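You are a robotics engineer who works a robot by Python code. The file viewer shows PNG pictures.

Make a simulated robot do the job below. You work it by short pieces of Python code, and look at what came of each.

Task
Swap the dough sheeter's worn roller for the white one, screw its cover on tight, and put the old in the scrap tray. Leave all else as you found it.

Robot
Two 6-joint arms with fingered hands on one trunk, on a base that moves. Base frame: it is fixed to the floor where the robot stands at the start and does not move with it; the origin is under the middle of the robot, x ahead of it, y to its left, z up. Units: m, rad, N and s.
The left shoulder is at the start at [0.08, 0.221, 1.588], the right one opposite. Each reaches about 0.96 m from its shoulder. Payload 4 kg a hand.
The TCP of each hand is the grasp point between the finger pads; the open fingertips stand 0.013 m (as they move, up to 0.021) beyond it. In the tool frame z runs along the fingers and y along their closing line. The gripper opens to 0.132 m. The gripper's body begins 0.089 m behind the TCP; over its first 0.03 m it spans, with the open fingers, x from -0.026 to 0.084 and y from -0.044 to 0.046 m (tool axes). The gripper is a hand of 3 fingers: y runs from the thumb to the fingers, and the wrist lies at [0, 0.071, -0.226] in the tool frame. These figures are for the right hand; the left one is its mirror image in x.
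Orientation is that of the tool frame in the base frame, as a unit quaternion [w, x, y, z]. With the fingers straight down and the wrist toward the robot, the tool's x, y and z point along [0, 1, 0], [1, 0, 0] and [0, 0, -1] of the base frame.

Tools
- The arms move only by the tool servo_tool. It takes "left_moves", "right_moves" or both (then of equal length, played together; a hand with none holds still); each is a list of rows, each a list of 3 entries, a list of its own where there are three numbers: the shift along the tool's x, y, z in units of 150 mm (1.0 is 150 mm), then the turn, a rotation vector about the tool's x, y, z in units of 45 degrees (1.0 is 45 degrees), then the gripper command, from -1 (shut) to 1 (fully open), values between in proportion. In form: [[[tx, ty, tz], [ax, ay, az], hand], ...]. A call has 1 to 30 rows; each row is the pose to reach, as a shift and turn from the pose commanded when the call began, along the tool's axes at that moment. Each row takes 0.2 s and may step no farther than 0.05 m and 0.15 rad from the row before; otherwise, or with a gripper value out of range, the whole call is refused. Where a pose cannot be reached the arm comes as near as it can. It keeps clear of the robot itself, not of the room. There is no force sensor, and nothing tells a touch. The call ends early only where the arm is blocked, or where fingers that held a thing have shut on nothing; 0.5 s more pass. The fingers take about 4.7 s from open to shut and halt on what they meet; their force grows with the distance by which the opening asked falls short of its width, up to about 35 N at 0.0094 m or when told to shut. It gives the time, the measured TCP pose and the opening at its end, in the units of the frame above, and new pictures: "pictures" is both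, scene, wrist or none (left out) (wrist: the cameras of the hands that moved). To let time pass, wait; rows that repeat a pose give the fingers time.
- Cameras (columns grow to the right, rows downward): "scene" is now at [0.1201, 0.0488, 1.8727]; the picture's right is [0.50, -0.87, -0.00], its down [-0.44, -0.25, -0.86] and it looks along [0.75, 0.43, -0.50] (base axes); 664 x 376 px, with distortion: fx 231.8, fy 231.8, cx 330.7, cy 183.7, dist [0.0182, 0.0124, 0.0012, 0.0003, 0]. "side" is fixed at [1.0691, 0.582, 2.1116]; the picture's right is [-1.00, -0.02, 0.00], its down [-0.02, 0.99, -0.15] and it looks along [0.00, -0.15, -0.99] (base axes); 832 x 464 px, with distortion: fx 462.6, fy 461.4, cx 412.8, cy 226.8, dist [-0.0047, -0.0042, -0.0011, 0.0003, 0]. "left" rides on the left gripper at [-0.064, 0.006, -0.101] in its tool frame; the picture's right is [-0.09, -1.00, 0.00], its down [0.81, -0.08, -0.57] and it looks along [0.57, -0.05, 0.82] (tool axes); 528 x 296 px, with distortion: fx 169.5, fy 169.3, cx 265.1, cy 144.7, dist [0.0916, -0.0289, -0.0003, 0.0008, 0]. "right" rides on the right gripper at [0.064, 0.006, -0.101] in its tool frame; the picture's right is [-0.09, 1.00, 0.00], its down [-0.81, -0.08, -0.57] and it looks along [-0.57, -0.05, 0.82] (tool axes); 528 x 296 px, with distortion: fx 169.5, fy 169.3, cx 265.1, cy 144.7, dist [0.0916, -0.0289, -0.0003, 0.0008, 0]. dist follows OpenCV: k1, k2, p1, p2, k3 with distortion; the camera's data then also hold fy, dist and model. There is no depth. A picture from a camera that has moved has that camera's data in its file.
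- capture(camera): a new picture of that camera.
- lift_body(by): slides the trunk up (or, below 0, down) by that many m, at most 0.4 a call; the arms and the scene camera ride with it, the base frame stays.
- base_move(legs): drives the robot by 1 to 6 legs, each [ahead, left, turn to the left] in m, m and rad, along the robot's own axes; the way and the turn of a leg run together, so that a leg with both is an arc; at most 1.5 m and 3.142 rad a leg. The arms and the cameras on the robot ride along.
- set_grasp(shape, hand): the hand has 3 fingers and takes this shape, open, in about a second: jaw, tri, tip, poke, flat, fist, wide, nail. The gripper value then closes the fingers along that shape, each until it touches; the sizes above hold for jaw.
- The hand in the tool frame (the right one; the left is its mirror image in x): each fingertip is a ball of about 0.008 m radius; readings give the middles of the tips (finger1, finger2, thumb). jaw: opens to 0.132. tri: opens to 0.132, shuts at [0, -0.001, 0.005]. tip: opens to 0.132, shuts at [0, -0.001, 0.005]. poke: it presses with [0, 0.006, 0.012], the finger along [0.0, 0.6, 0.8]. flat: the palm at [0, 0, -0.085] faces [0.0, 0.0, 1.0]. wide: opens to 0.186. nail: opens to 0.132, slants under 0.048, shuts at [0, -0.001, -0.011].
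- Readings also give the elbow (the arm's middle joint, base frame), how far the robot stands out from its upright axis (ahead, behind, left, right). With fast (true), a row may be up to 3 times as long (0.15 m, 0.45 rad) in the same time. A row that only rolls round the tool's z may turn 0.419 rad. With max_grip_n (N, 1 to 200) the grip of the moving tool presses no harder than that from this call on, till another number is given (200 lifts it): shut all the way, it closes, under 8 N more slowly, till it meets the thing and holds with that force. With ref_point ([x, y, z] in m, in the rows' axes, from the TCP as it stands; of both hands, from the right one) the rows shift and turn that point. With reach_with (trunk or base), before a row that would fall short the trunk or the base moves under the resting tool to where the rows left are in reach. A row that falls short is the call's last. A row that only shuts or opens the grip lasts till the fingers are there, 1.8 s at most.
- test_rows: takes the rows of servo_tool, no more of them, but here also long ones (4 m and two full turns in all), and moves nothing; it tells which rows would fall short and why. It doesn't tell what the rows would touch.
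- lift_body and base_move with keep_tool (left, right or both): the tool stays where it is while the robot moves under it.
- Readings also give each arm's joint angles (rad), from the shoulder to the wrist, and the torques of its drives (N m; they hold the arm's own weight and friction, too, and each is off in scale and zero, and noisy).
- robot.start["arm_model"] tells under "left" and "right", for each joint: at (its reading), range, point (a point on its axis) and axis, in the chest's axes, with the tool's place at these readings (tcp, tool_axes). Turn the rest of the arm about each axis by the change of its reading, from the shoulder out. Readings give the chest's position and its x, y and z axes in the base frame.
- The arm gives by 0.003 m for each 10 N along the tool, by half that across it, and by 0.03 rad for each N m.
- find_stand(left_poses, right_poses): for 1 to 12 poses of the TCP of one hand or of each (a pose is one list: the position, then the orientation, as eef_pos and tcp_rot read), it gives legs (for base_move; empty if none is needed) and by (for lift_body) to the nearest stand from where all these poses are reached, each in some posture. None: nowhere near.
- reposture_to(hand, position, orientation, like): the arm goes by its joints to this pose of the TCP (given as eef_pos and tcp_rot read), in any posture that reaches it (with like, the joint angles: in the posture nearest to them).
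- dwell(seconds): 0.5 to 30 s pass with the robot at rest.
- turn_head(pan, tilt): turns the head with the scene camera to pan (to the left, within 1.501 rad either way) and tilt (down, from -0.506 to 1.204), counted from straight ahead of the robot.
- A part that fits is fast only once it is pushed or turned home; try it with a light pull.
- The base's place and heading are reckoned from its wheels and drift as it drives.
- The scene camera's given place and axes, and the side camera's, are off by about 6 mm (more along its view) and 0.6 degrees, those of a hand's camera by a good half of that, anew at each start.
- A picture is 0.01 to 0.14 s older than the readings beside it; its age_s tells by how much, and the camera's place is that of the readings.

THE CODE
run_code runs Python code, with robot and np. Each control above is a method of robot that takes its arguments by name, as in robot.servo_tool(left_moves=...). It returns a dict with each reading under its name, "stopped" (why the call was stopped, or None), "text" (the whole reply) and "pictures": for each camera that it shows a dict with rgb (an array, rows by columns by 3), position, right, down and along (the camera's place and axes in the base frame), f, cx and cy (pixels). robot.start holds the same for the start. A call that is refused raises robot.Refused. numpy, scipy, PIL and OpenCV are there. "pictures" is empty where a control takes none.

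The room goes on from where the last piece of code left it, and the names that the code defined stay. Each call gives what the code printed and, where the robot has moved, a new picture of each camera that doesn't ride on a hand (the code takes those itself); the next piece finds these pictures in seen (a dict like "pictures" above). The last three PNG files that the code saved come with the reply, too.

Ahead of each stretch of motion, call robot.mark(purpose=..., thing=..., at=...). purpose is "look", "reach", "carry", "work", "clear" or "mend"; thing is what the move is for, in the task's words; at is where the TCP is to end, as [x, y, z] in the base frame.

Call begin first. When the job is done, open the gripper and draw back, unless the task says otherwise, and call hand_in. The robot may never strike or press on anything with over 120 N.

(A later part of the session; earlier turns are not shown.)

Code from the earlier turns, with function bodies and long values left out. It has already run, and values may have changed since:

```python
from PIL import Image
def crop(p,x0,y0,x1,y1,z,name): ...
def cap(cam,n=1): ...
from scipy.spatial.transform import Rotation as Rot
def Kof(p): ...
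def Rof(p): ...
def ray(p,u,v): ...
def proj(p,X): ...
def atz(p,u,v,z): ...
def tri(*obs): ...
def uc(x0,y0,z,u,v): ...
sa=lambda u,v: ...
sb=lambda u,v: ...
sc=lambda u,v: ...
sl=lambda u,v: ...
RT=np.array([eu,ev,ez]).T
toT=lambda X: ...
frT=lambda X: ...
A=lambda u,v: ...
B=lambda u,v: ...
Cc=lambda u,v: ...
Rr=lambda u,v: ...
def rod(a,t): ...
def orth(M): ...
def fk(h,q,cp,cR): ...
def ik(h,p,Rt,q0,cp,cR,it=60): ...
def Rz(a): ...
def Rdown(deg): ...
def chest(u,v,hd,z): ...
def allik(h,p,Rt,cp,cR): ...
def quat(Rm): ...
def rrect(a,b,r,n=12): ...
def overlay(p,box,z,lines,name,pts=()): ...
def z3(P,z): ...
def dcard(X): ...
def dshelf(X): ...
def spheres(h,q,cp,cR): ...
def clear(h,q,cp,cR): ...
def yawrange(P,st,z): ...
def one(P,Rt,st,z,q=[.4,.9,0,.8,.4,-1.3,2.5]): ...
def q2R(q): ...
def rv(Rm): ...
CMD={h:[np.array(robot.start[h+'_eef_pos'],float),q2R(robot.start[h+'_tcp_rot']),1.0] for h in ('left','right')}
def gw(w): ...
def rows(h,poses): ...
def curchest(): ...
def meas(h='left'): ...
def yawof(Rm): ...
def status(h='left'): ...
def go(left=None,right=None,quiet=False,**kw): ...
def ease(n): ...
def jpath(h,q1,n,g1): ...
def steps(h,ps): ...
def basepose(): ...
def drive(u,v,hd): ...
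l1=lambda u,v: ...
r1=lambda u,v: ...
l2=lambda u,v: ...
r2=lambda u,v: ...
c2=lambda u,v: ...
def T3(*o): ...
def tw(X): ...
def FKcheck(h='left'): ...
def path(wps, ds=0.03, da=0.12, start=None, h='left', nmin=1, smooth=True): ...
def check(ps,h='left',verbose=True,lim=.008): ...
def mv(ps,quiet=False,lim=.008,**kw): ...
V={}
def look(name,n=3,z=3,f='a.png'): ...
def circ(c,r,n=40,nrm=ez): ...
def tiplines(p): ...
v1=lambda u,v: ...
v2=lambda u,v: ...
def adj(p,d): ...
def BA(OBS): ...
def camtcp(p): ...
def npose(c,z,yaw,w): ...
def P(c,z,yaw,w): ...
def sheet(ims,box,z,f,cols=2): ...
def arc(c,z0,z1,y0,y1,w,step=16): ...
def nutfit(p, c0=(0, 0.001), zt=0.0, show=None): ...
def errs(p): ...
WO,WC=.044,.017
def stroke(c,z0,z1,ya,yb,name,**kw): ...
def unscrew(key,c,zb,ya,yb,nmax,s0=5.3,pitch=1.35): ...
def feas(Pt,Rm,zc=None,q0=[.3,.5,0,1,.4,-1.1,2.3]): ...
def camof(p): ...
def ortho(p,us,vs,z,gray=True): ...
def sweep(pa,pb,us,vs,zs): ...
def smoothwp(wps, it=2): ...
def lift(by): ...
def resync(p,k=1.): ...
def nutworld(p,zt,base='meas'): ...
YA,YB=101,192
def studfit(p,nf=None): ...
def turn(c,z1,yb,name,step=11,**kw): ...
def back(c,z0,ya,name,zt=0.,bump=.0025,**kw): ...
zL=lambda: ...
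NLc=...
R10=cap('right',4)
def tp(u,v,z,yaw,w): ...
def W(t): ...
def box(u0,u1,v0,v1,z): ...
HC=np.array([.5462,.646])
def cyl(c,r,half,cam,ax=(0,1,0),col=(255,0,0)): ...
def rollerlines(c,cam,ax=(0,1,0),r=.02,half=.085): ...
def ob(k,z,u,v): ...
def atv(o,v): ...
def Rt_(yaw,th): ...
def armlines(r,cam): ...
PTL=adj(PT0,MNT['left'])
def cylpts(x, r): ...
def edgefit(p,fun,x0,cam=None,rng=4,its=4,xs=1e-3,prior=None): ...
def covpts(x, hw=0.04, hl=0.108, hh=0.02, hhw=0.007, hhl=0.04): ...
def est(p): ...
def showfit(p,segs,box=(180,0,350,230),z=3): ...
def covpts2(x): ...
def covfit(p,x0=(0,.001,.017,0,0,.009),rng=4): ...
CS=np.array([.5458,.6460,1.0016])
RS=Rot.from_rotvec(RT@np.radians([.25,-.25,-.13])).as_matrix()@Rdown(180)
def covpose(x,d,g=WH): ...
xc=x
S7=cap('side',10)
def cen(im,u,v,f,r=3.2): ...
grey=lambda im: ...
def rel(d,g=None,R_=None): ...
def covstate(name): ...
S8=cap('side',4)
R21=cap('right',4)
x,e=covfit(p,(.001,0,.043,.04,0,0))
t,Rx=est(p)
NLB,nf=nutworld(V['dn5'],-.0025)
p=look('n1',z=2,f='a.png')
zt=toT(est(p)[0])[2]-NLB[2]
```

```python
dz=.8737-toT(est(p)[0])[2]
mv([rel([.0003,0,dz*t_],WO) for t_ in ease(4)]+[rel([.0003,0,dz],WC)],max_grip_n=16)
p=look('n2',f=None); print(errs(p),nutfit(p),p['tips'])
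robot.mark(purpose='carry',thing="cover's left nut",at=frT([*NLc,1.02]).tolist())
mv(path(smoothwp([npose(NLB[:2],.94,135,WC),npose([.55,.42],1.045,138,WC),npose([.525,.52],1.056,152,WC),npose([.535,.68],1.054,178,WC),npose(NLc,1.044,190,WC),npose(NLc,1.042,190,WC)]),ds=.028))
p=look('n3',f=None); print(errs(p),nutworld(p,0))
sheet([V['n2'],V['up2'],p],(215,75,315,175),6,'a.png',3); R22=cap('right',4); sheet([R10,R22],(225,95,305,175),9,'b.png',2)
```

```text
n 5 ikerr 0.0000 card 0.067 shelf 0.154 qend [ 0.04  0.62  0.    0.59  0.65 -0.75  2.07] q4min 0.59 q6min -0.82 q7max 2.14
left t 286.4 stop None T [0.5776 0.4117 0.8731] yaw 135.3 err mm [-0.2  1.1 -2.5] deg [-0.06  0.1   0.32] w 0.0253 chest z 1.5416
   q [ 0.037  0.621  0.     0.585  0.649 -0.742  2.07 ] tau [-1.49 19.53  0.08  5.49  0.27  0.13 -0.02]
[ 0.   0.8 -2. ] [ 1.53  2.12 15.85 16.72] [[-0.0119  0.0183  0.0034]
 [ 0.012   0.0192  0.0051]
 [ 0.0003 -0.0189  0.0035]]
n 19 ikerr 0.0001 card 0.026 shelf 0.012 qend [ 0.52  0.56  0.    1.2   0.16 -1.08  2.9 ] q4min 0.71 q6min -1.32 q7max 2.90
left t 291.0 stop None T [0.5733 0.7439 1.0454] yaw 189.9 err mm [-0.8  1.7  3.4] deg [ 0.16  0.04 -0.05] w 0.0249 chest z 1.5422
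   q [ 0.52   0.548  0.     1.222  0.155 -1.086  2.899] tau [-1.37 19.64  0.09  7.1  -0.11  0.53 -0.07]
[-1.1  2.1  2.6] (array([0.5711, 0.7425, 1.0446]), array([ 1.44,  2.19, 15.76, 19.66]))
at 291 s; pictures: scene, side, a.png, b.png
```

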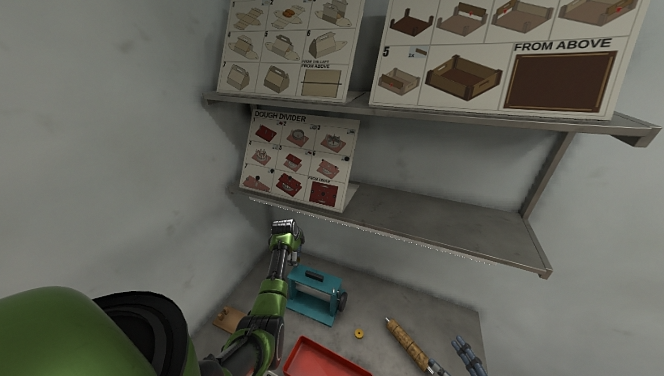

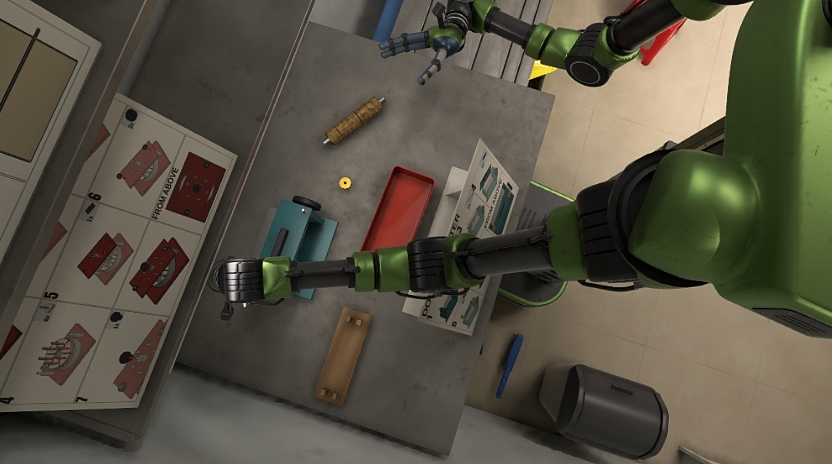

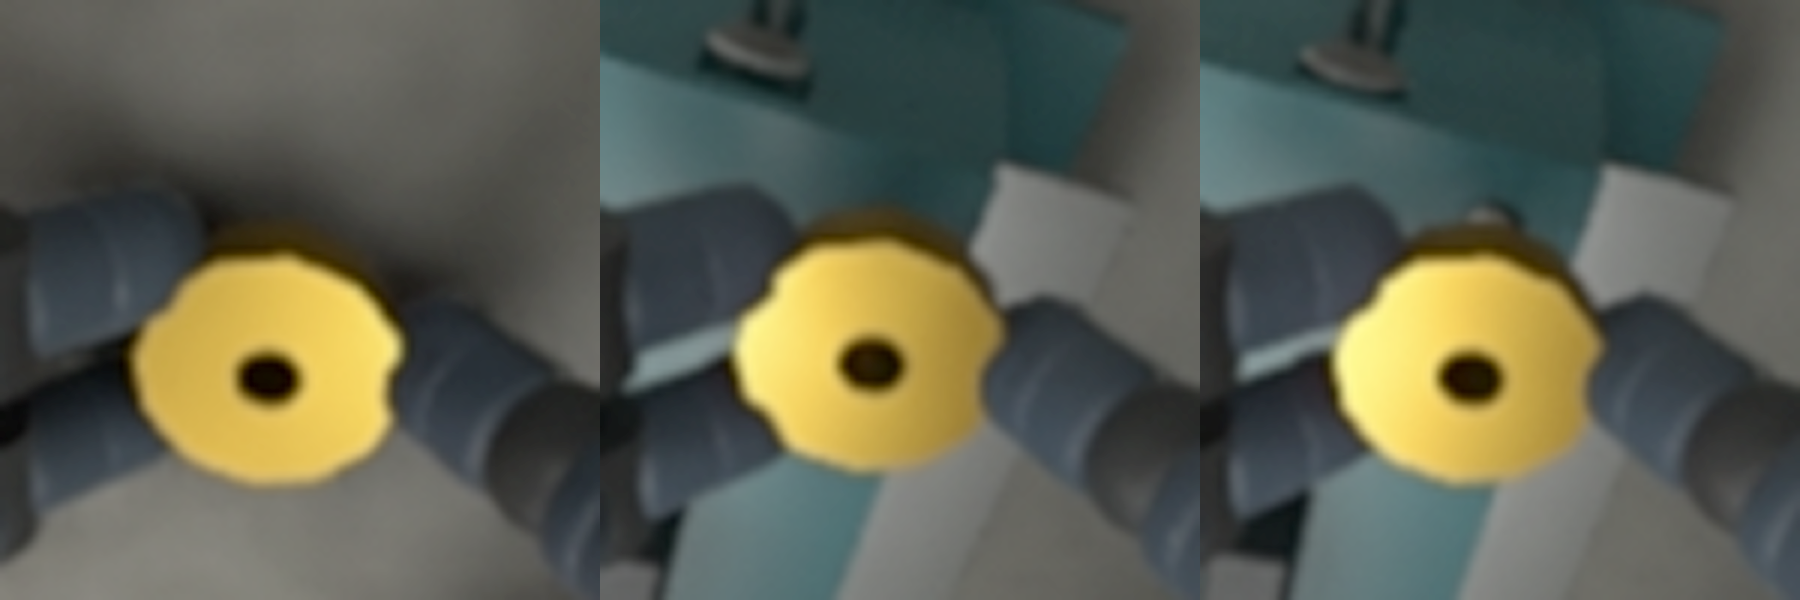

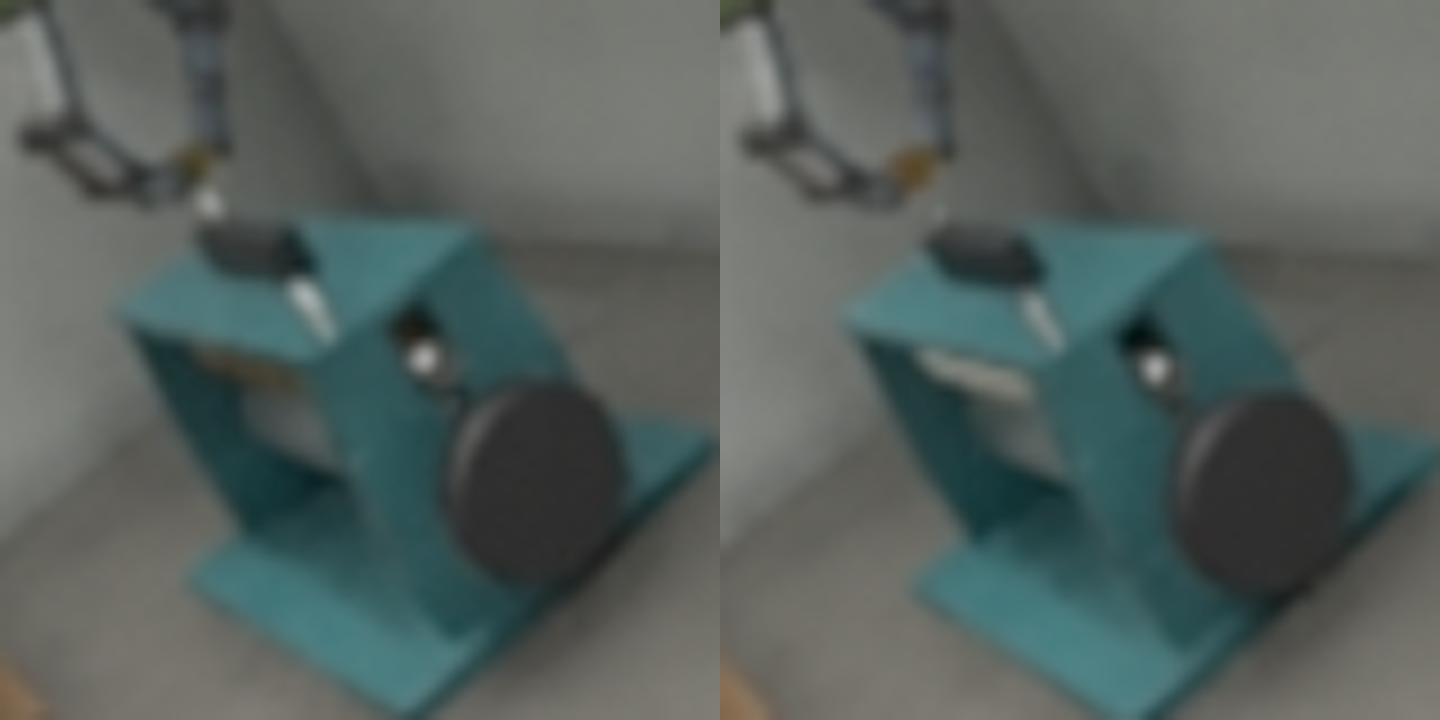

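```python
def nutpts(x,a=.01555,h=.010):
    # x: top centre (3), tilt about x, tilt about y, phase
    Rm=Rot.from_rotvec([x[3],x[4],0]).as_matrix()
    def ring(t,z):
        t=np.radians(t); r=a/np.cos((t-x[5]+np.pi/12)%(np.pi/6)-np.pi/12); return np.c_[r*np.cos(t),r*np.sin(t),np.full(len(t),z)]@Rm.T+x[:3]
    return [ring(np.arange(-60,45,4.),0),ring(np.arange(72,108,4.),0),ring(np.arange(145,250,4.),0),ring(np.arange(148,236,3.),h)]
def nutpose(p):
    nf=nutfit(p); x0=np.array([nf[0]/1000,nf[1]/1000,0,0,0,np.radians(nf[3])]); im=p['rgb'].astype(float)
    q=dict(p,rgb=np.repeat((np.clip((im[...,0]-im[...,2])/(im[...,0]+im[...,2]+10),-.1,.3)*400)[...,None],3,2))
    y,e=edgefit(q,lambda y:nutpts(np.r_[x0[:3],y,x0[5]],nf[2]/1000)[3:],[0,0],rng=3,xs=.01); x0[3:5]=y
    return x0,e,nf[2]
ims=[]
for k in ('L612','L956','L1042','up2','n2','n3'):
    x,e,a=nutpose(V[k]); print(k,x[:2]*1000,np.degrees(x[3:5]),round(e,2),a); ims.append(overlay(dict(PTL,rgb=V[k]['rgb']),(228,100,296,165),8,[(s_,(255,0,0)) for s_ in nutpts(np.r_[x[:3],0,0,x[5]],a/1000)[3:]]+[(s_,(0,255,0)) for s_ in nutpts(x,a/1000)[3:]],'t.png'))
Image.fromarray(np.vstack([np.hstack(ims[:3]),np.hstack(ims[3:])])).save('t.png')
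```

```text
L612 [0.92 1.47] [-0.7967 -0.2929] 0.28 15.65
L956 [0.64 1.31] [ 0.7175 -4.7778] 0.12 15.72
L1042 [0.   1.32] [-1.5663 -4.5679] 0.21 15.73
up2 [-0.43  2.11] [-1.3138  3.8063] 0.19 15.61
n2 [1.53 2.12] [-2.3346 -3.7083] 0.29 15.85
n3 [1.44 2.19] [0.8921 7.6226] 0.19 15.76
at 291 s; pictures: t.png
```

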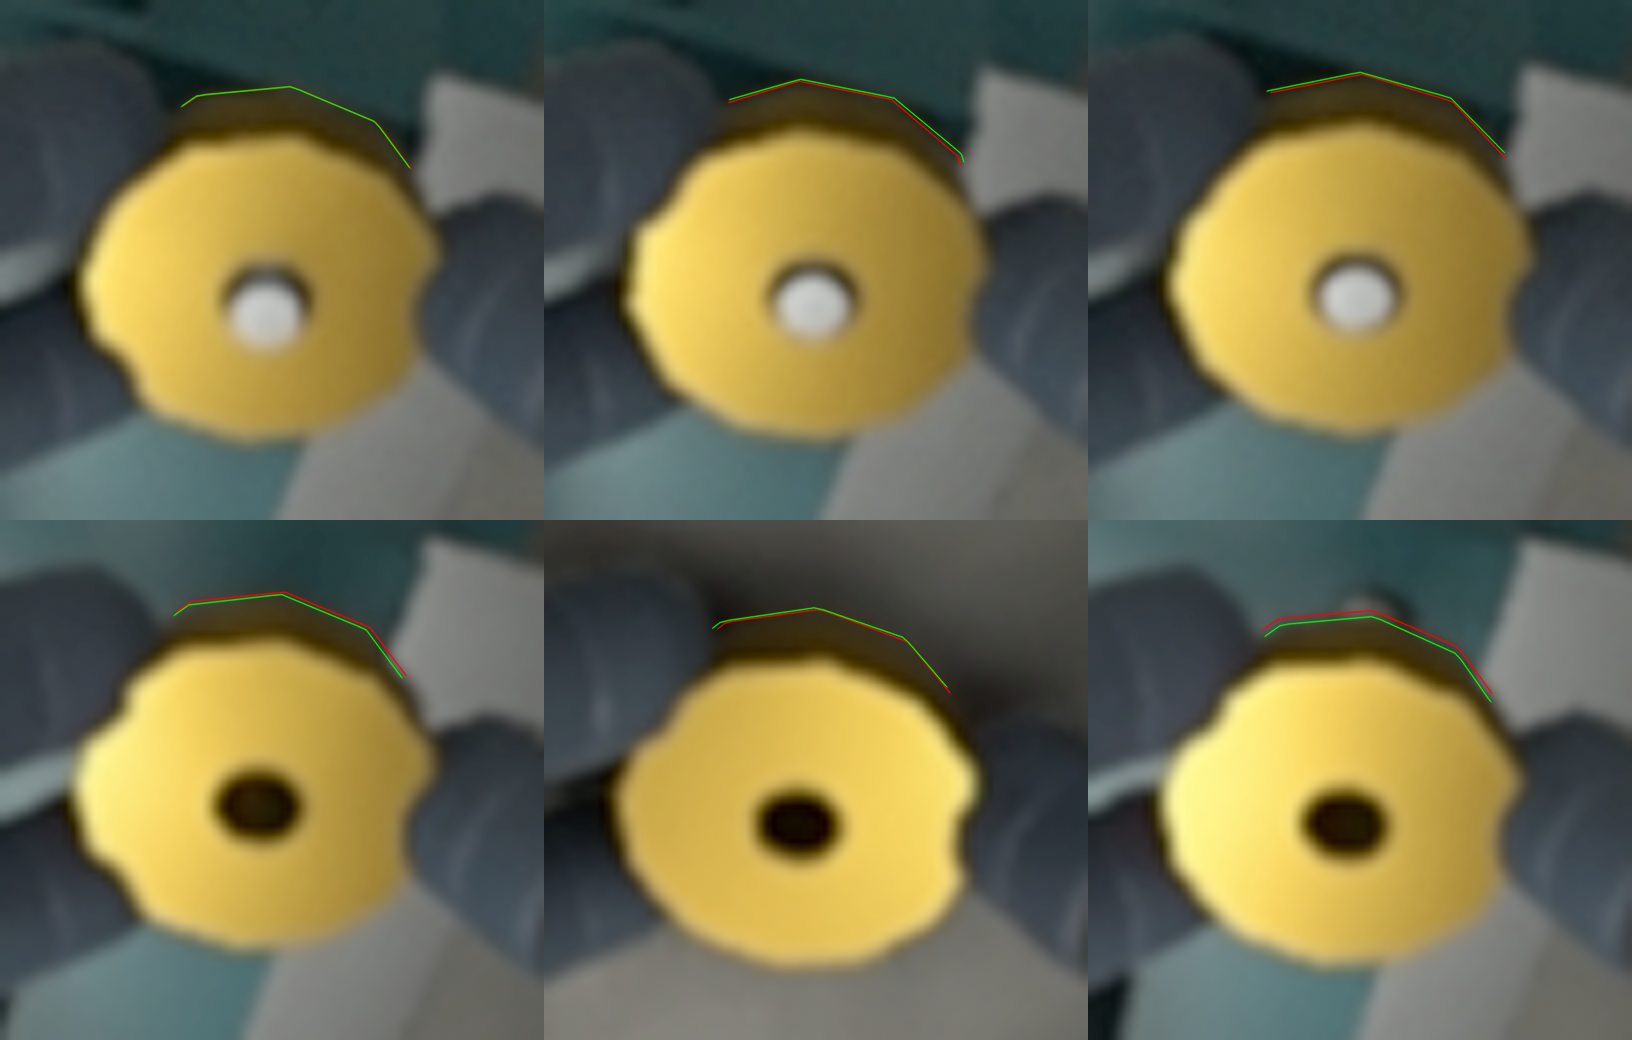

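```python
p=V['n3']; print(proj(camof(p),frT([*NLc,1.002])),uc(228,100,8,1378-1088,610-520))
resync(p); GOFF=np.array([.001,.0017,0])
mv([P(NLc,1.042,190,WC),P(NLc,1.039,190,WC),P(NLc,1.036,190,WC),P(NLc,1.033,190,WC),P(NLc,1.031,190,WC)])
p=look('n4',f=None); print(errs(p),nutworld(p,0))
sheet([V['n3'],p],(215,75,315,175),7,'a.png',2)
```

```text
[[262.1244 114.0469]] (263.8125, 110.8125)
n 5 ikerr 0.0000 card 0.064 shelf 0.012 qend [ 0.52  0.55  0.    1.18  0.16 -1.05  2.9 ] q4min 1.18 q6min -1.08 q7max 2.90
left t 292.9 stop None T [0.5738 0.7407 1.0292] yaw 189.9 err mm [-0.6 -2.1 -1.8] deg [ 0.16  0.04 -0.05] w 0.0249 chest z 1.5422
   q [ 0.517  0.546  0.     1.183  0.155 -1.044  2.896] tau [-2.   19.45  0.24  7.34 -0.03  0.47  0.03]
[-0.2 -1.3 -2. ] (array([0.5725, 0.7397, 1.029 ]), array([ 1.46,  2.02, 15.73, 19.28]))
at 293 s; pictures: scene, side, a.png
```

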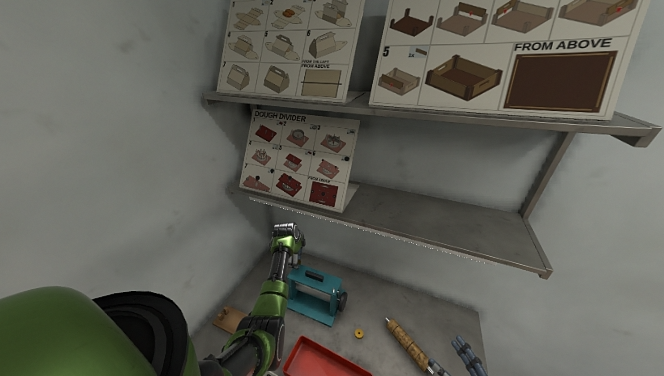

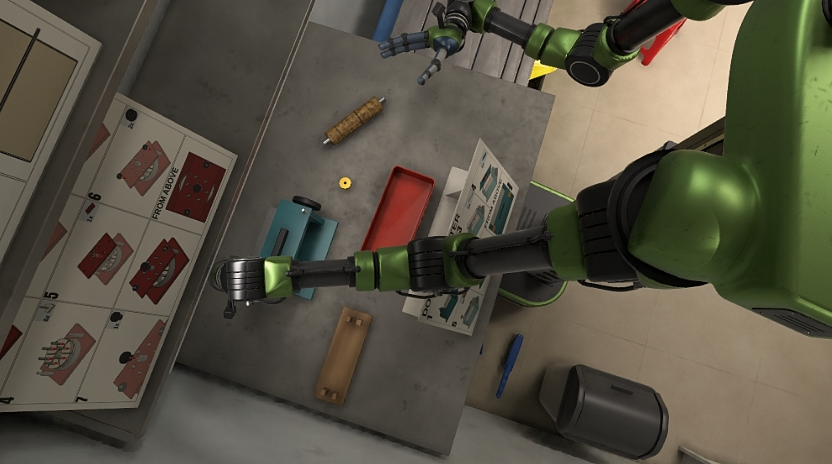

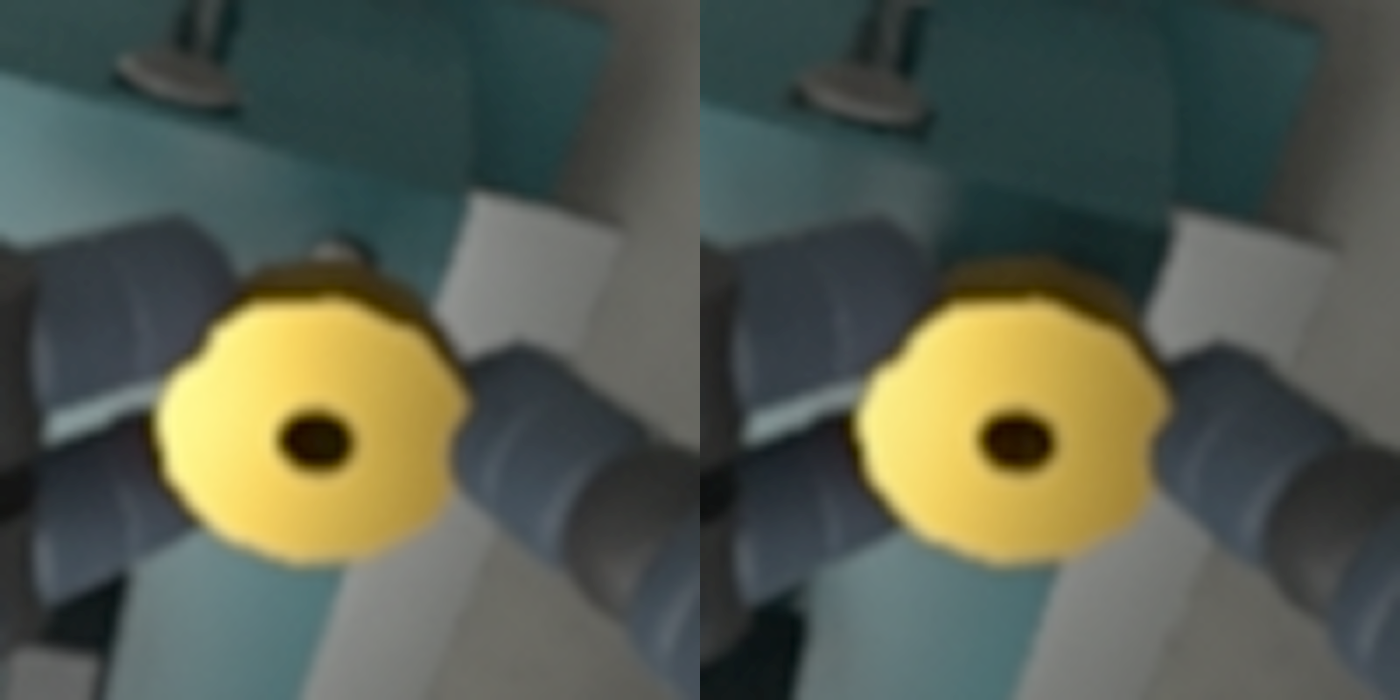

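```python
resync(p,.7)
mv([P(NLc,z,190,WC) for z in (1.028,1.025,1.022,1.020,1.0185)])
p=look('n5',f=None); print(errs(p),nutworld(p,0),studfit(p))
sheet([V['L1042'],p],(215,75,315,175),7,'a.png',2)
```

```text
n 5 ikerr 0.0000 card 0.063 shelf 0.025 qend [ 0.52  0.55  0.    1.14  0.16 -1.01  2.89] q4min 1.14 q6min -1.04 q7max 2.89
left t 294.3 stop None T [0.5743 0.7421 1.0188] yaw 189.9 err mm [-0.1 -0.7  0.3] deg [ 0.16  0.04 -0.05] w 0.025 chest z 1.5429
   q [ 0.515  0.55   0.     1.145  0.157 -1.011  2.89 ] tau [-2.81 18.51  0.38  5.82  0.41  0.33  0.11]
[0.1 0.1 0.5] (array([0.5729, 0.7412, 1.019 ]), array([ 1.36,  1.89, 15.86, 19.42])) [ 1.13 -0.21 37.73]
at 294 s; pictures: scene, side, a.png
```

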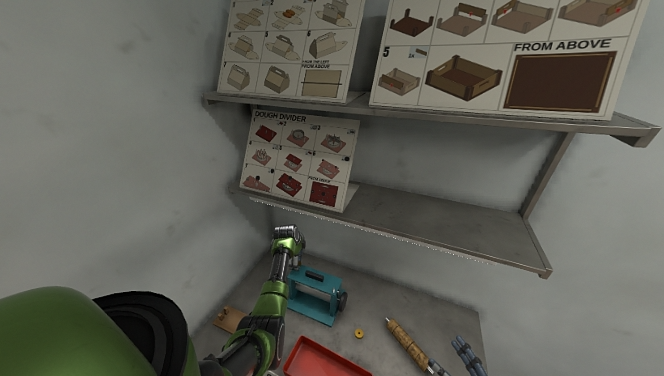

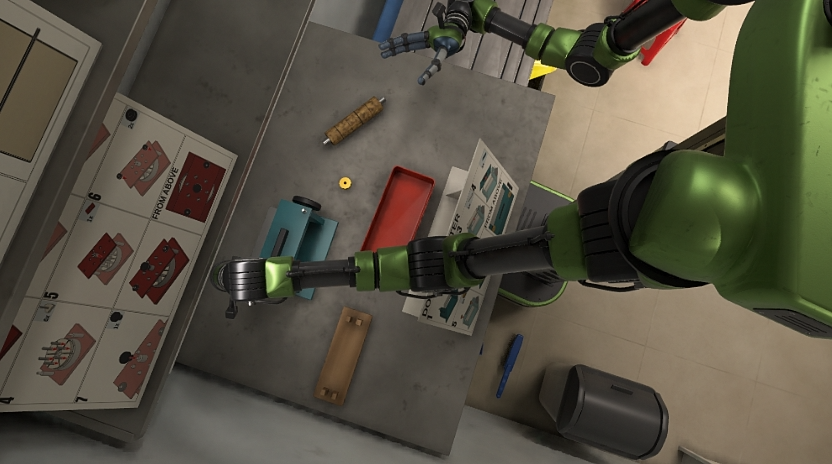

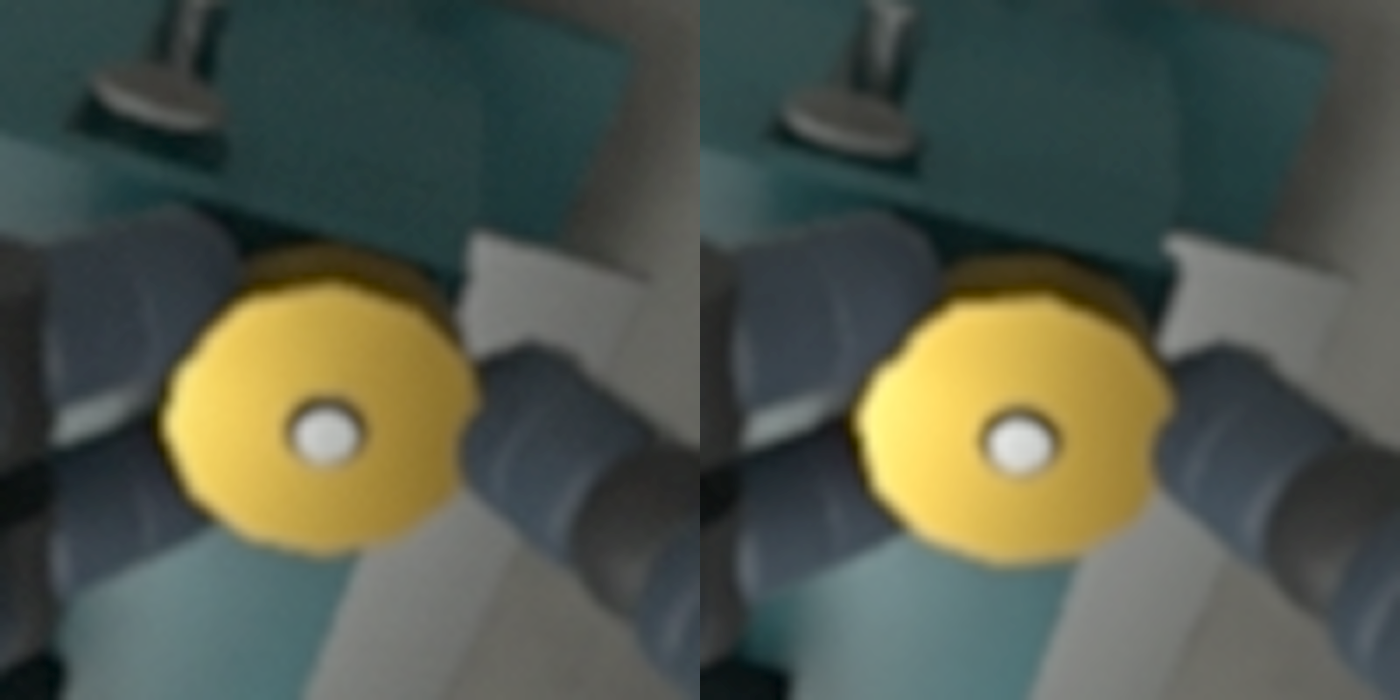

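```python
robot.mark(purpose='work',thing="screw on the cover's left nut",at=frT([*NLc,1.017]).tolist())
cL=NLc+[0,.0003]; YA=107
mv(arc(cL,1.0185,1.0175,190,YA,WC,9)); p=look('tL83',n=1,f=None); print(errs(p),nutfit(p),studfit(p)); TT={'L':83}
GOFF=np.array([.0005,.0013,0])
zT=lambda k:max(1.0166,1.0198-TT[k]/360*.00125)
for k in range(2):
    p,nf=back(cL,zT('L'),YB,'sL%d'%TT['L'],bump=.0012); print('    stud',studfit(p,nf),'expected',1.13+TT['L']/360*1.27)
    if np.abs(nf[:2]-[.8,1.3]).max()>2.5 or k==1: break
    TT['L']+=YB-YA; p,nf=turn(cL,zT('L')-.0003,YA,'tL%d'%TT['L'],max_grip_n=20)
sheet([V[k] for k in list(V)[-4:]],(225,95,305,175),7,'a.png',2)
```

```text
n 11 ikerr 0.0000 card 0.065 shelf 0.029 qend [ 0.6   0.92  0.    0.47  0.68 -1.54  1.32] q4min 0.47 q6min -1.54 q7max 2.80
left t 297.1 stop None T [0.5747 0.74   1.019 ] yaw 107.3 err mm [ 0.3 -0.5  1.5] deg [ 0.18 -0.19  0.31] w 0.0246 chest z 1.5429
   q [ 0.599  0.892  0.     0.522  0.686 -1.553  1.337] tau [-1.71 21.66  0.39  4.61  0.2   0.34 -0.38]
[-0.2 -0.5  1.4] [ 1.77  1.46 15.81 19.57] [ 1.23 -0.02 38.51]
sL83 t 300.4 w 0.043 nut [ 0.17  1.81 15.68 13.93] err [ 0.8 -1.2 -0.7] tau [-0.06, 0.51, -0.04]
    stud [ 1.53 -0.19 38.97] expected 1.4228055555555554
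tL168 t 303.6 w 0.0249 nut [ 0.63  2.08 15.79 16.03] stud [ 1.73 -0.01 39.52] err [-0.3 -1.8 -1.1] yaw 107.1 tau [-0.73, 26.23, 0.16, 7.06, 0.54, 0.77, -0.56]
sL168 t 306.9 w 0.0435 nut [ 1.4   2.16 15.79 11.01] err [ 0.9 -0.2 -0.9] tau [-0.15, 0.3, -0.03]
    stud [ 1.74 -0.1  38.59] expected 1.7226666666666666
at 307 s; pictures: scene, side, a.png
```

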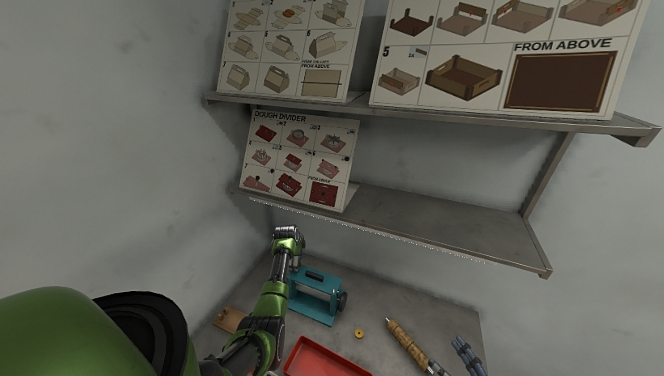

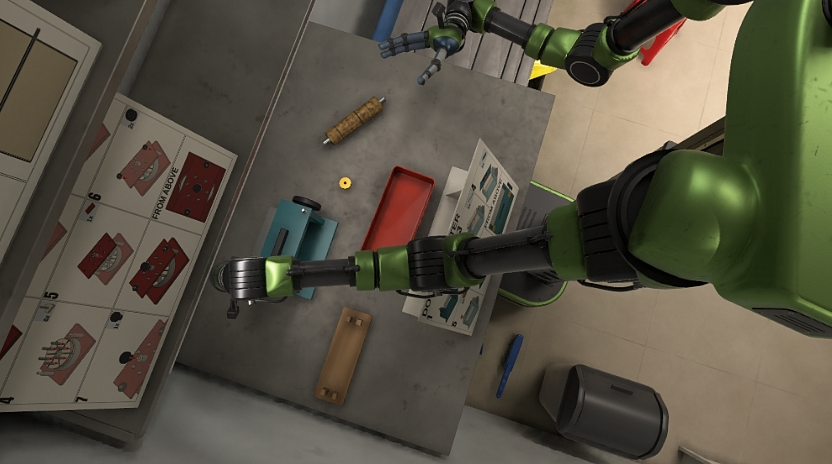

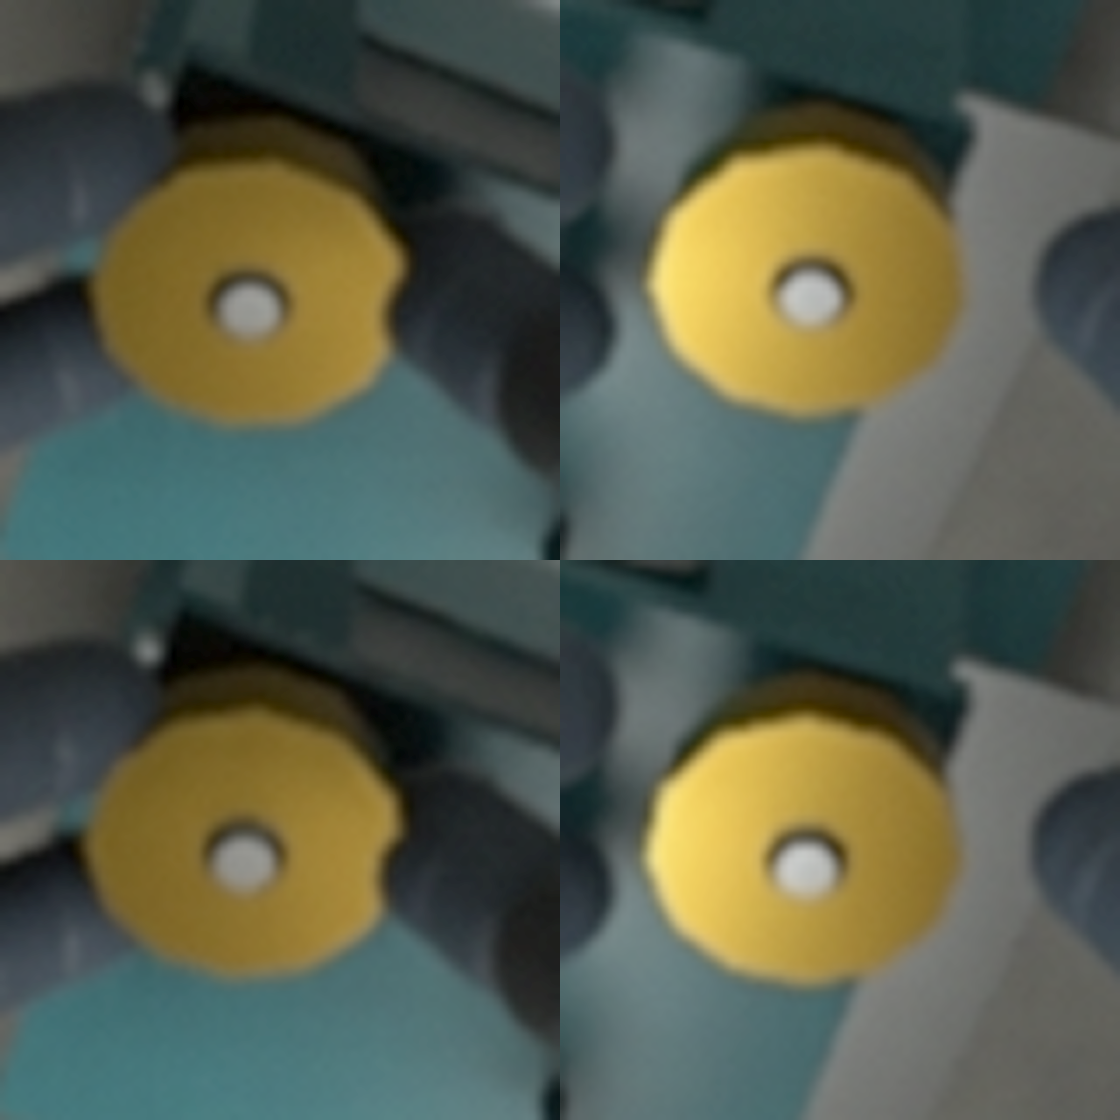

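```python
zT=lambda k:max(1.0178,1.0205-TT[k]/360*.00125)
def recentre(c,p,nf,k=.5):
    zt=(15.62/nf[2]-1)*.103; d=np.array([nf[0]/1000+zt*.63-GOFF[0],nf[1]/1000-GOFF[1],0]); return c+k*(RT.T@p['cmd'][1]@d)[:2]
for k in range(10):
    cL=recentre(cL,p,nf,.4)
    TT['L']+=YB-YA; p,nf=turn(cL,zT('L')-.0002,YA,'tL%d'%TT['L'])
    if np.abs(errs(p)).max()>3.2: break
    p,nf=back(cL,zT('L'),YB,'sL%d'%TT['L'],bump=.0015); sf=studfit(p,nf); exp=1.13+TT['L']/360*1.27; print('    stud',sf,'expected %.2f'%exp)
    if np.abs(nf[:2]-[.5,1.3]).max()>2.5 or abs(sf[0]-exp)>.5: break
sheet([V[k] for k in list(V)[-4:]],(225,95,305,175),7,'a.png',2)
```

```text
tL253 t 310.6 w 0.0245 nut [ 1.74  1.77 15.84 11.04] stud [ 2.06 -0.01 37.89] err [ 0.7 -0.4 -2.5] yaw 107.3 tau [-0.83, 26.28, 0.44, 7.37, 0.53, 0.16, -0.2]
sL253 t 314.7 w 0.0437 nut [ 0.71  1.35 15.81  5.16] err [ 0.8 -1.1 -2. ] tau [0.01, 0.49, -0.08]
    stud [ 2.05 -0.09 39.15] expected 2.02
tL338 t 318.2 w 0.0259 nut [ 1.93  1.62 16.    7.68] stud [ 2.31 -0.06 39.53] err [ 0.1 -0.6 -2.9] yaw 107.1 tau [-0.43, 25.65, 0.13, 6.56, 0.31, -0.14, -0.08]
sL338 t 322.1 w 0.0449 nut [ 0.89  0.41 15.73  1.61] err [-0.9  0.1 -1.9] tau [0.02, 0.47, -0.11]
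    stud [ 2.32 -0.06 40.18] expected 2.32
tL423 t 325.4 w 0.0274 nut [ 2.01  1.72 15.92  1.48] stud [ 2.6   0.03 40.66] err [ 0.1 -0.6 -2.4] yaw 107.1 tau [-2.16, 24.91, 0.12, 6.43, 0.7, 0.01, -0.27]
sL423 t 328.9 w 0.0433 nut [ 0.38  1.4  15.52 27.82] err [ 0.2 -1.2  0.5] tau [-0.12, 0.53, -0.02]
    stud [ 2.57 -0.15 37.84] expected 2.62
tL508 t 332.1 w 0.0238 nut [-0.07  1.66 15.7  25.27] stud [ 2.95 -0.03 39.56] err [-1.2 -1.2 -0.6] yaw 107.2 tau [-1.34, 24.42, 0.43, 6.5, 0.45, 0.7, -0.49]
sL508 t 335.5 w 0.0448 nut [ 0.5   1.79 15.68 19.52] err [ 0.6 -1.  -1.4] tau [-0.12, 0.31, -0.04]
    stud [ 2.96 -0.07 39.26] expected 2.92
tL593 t 338.8 w 0.0249 nut [ 1.15  1.37 15.86 18.99] stud [ 3.16 -0.04 41.23] err [ 0.6  0.1 -2.6] yaw 107.2 tau [-1.78, 25.7, 0.03, 6.91, 0.83, 0.51, -0.47]
sL593 t 342.1 w 0.0427 nut [ 0.55  1.57 15.6  13.47] err [ 0.8  0.2 -0.1] tau [0.0, 0.38, -0.01]
    stud [ 3.1  -0.09 40.35] expected 3.22
tL678 t 345.1 w 0.0253 nut [ 1.16  1.63 15.78 13.03] stud [ 3.4  -0.11 39.58] err [ 0.5 -0.3 -1.3] yaw 107.3 tau [-0.6, 24.48, 0.22, 6.52, 0.09, 0.19, -0.21]
sL678 t 348.4 w 0.0426 nut [ 0.69  0.69 15.71  6.52] err [-0.9 -1.4 -1.1] tau [-0.07, 0.21, 0.04]
    stud [ 3.54 -0.07 40.79] expected 3.52
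tL763 t 351.4 w 0.024 nut [ 2.32  1.46 15.92 10.42] stud [ 3.6  -0.07 41.94] err [ 0.7 -0.6 -2.2] yaw 107.2 tau [0.06, 22.4, -0.01, 5.08, -0.21, -1.17, 0.3]
sL763 t 354.7 w 0.0459 nut [ 1.51  1.49 15.74  4.66] err [-0.1  0.3 -1.8] tau [-0.11, 0.34, 0.02]
    stud [ 3.85 -0.1  39.9 ] expected 3.82
tL848 t 358.0 w 0.0244 nut [ 1.38  1.67 15.8   4.85] stud [ 3.95 -0.09 41.69] err [-0.  -0.8 -1.1] yaw 107.3 tau [-2.25, 24.56, 0.37, 6.12, 0.74, 0.01, -0.25]
sL848 t 361.2 w 0.0439 nut [ 0.33  1.58 15.65 28.95] err [ 0.2 -0.2 -1. ] tau [-0.09, 0.49, -0.01]
    stud [ 4.08 -0.14 40.71] expected 4.12
tL933 t 364.5 w 0.0258 nut [ 0.81  1.51 15.78  0.5 ] stud [ 4.26 -0.07 41.26] err [-0.3 -1.1 -2.3] yaw 107.1 tau [-0.42, 27.25, 0.11, 7.83, 0.54, 0.67, -0.52]
sL933 t 367.7 w 0.0437 nut [ 0.46  0.26 15.55 25.92] err [-0.9 -0.6 -0.9] tau [-0.12, 0.52, 0.0]
    stud [ 4.34 -0.07 39.96] expected 4.42
tL1018 t 371.0 w 0.0251 nut [ 0.95  1.91 15.74 25.55] stud [ 4.53 -0.01 42.21] err [ 0.5 -0.5 -2.2] yaw 107.2 tau [-3.23, 23.36, 0.24, 5.39, 0.93, -0.73, -0.03]
sL1018 t 374.3 w 0.0447 nut [-0.51  1.71 15.51 21.9 ] err [ 1.  -0.4 -0.7] tau [-0.11, 0.53, 0.01]
    stud [ 4.64 -0.11 40.91] expected 4.72
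at 374 s; pictures: scene, side, a.png
```

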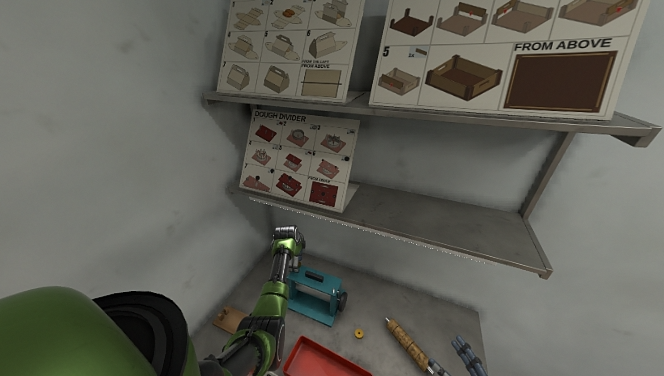

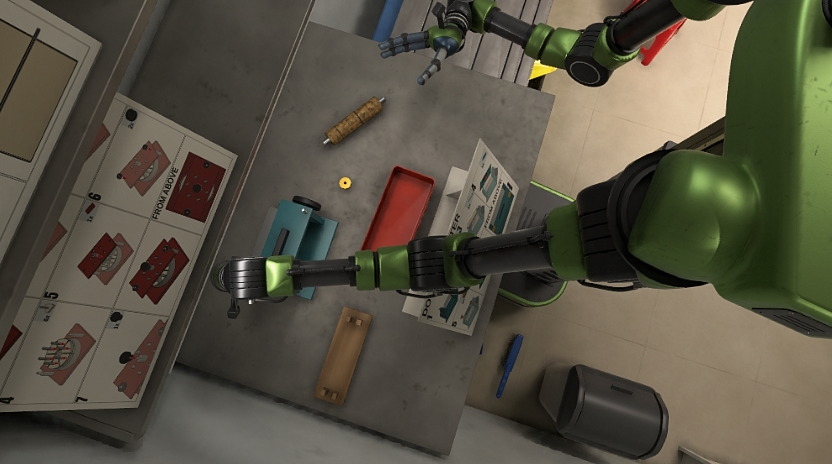

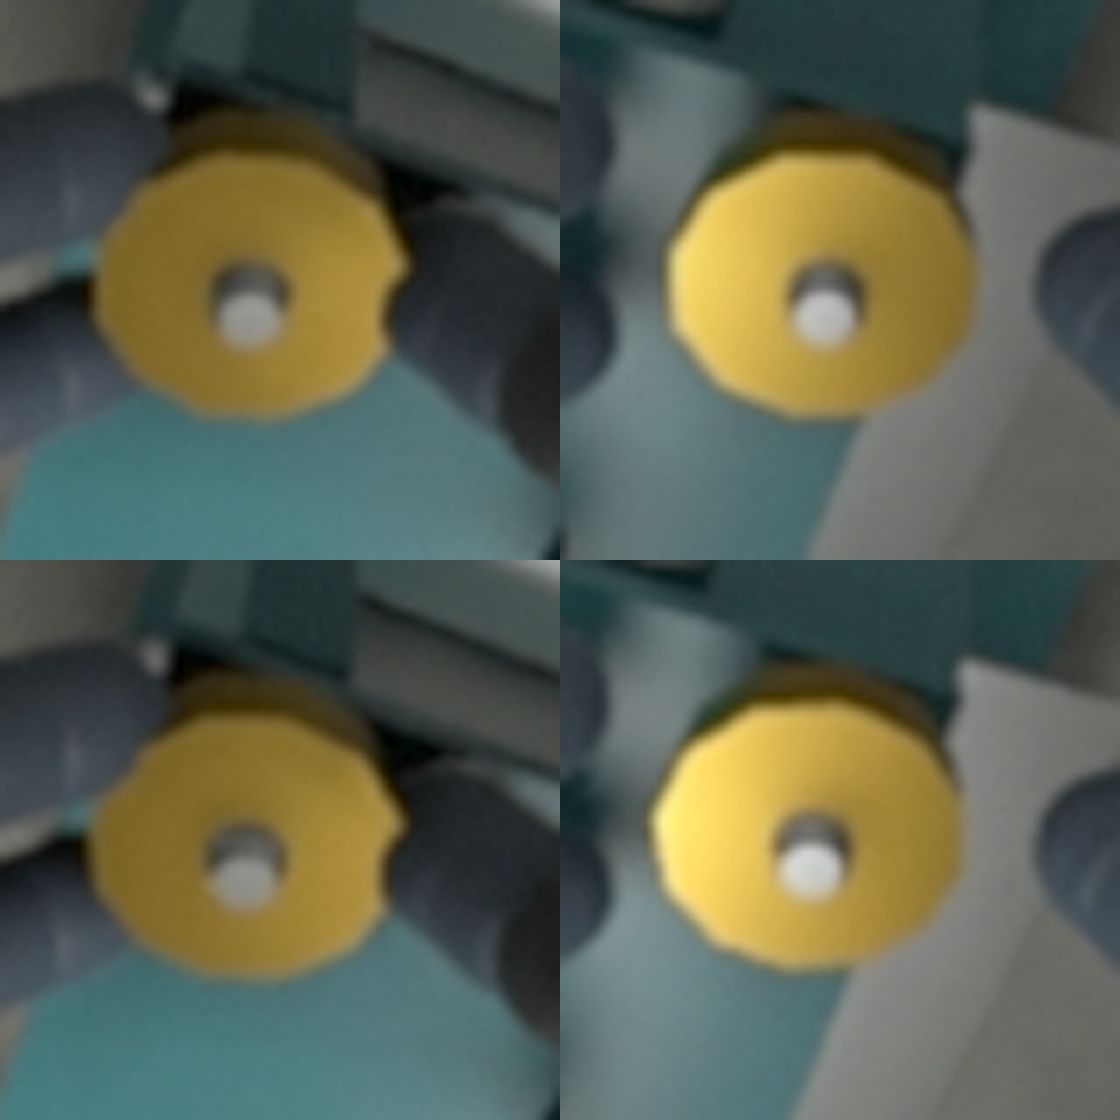

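```python
robot.mark(purpose='work',thing="tighten the cover's left nut",at=frT([*NLc,1.017]).tolist())
def dph(a,b): return (a-b+15)%30-15
def tighten(c,z,yaws,tag,ph0,first=True):
    slip=0; ph=ph0
    for i,y in enumerate(yaws):
        if i==0 and first: p,nf=turn(c,z,y,'%s%d'%(tag,y),step=8,max_grip_n=30)
        else:
            r=mv(arc(c,z,z,yawof(CMD['left'][1]),y,WC,6),quiet=True); p=look('%s%d'%(tag,y),n=2,f=None); nf=nutfit(p)
            print(y,'w',r['left_grip_width'],nf,studfit(p,nf),errs(p),'yaw %.1f'%yawof(meas()[1]),r['left_joint torques'])
        slip+=-dph(nf[3],ph); ph=nf[3]; print('   slip',round(slip,1))
        if slip>14 or np.abs(errs(p)).max()>4.5: break
    return p,nf,slip
cL=recentre(cL,p,nf,.5)
p,nf,slip=tighten(cL,1.0176,[148,136,124,113,107],'fL',nf[3])
sheet([V[k] for k in list(V)[-6:]],(225,95,305,175),7,'a.png',3)
```

```text
fL148 t 377.1 w 0.027 nut [ 0.67  2.02 15.97 23.13] stud [ 5.07  0.07 47.62] err [-0.1 -1.1 -2.1] yaw 147.8 tau [0.74, 21.57, 0.33, 6.38, -0.02, -0.26, -0.07]
   slip -1.2
136 w 0.027 [ 0.63  2.11 15.92 24.76] [ 5.02 -0.14 40.65] [-0.7 -1.6 -1.2] yaw 136.2 [0.99, 22.38, 0.03, 6.8, -0.04, -0.19, -0.08]
   slip -2.9
124 w 0.027 [ 0.68  2.1  15.86 22.81] [ 5.05 -0.04 41.07] [-0.5 -1.6 -2.9] yaw 124.3 [0.13, 23.23, 0.32, 6.33, 0.16, -0.15, -0.13]
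   slip -0.9
113 w 0.027 [ 0.68  2.03 15.81 22.57] [ 4.92 -0.07 41.62] [-0.4 -1.5 -2.5] yaw 113.4 [-0.19, 24.58, 0.17, 6.4, 0.05, -0.09, -0.26]
   slip -0.7
107 w 0.027 [ 0.83  2.01 15.72 22.01] [ 4.84 -0.02 42.73] [-0.4 -1.3 -2.9] yaw 107.5 [-0.66, 25.21, 0.2, 6.74, 0.09, 0.05, -0.3]
   slip -0.1
at 381 s; pictures: scene, side, a.png
```

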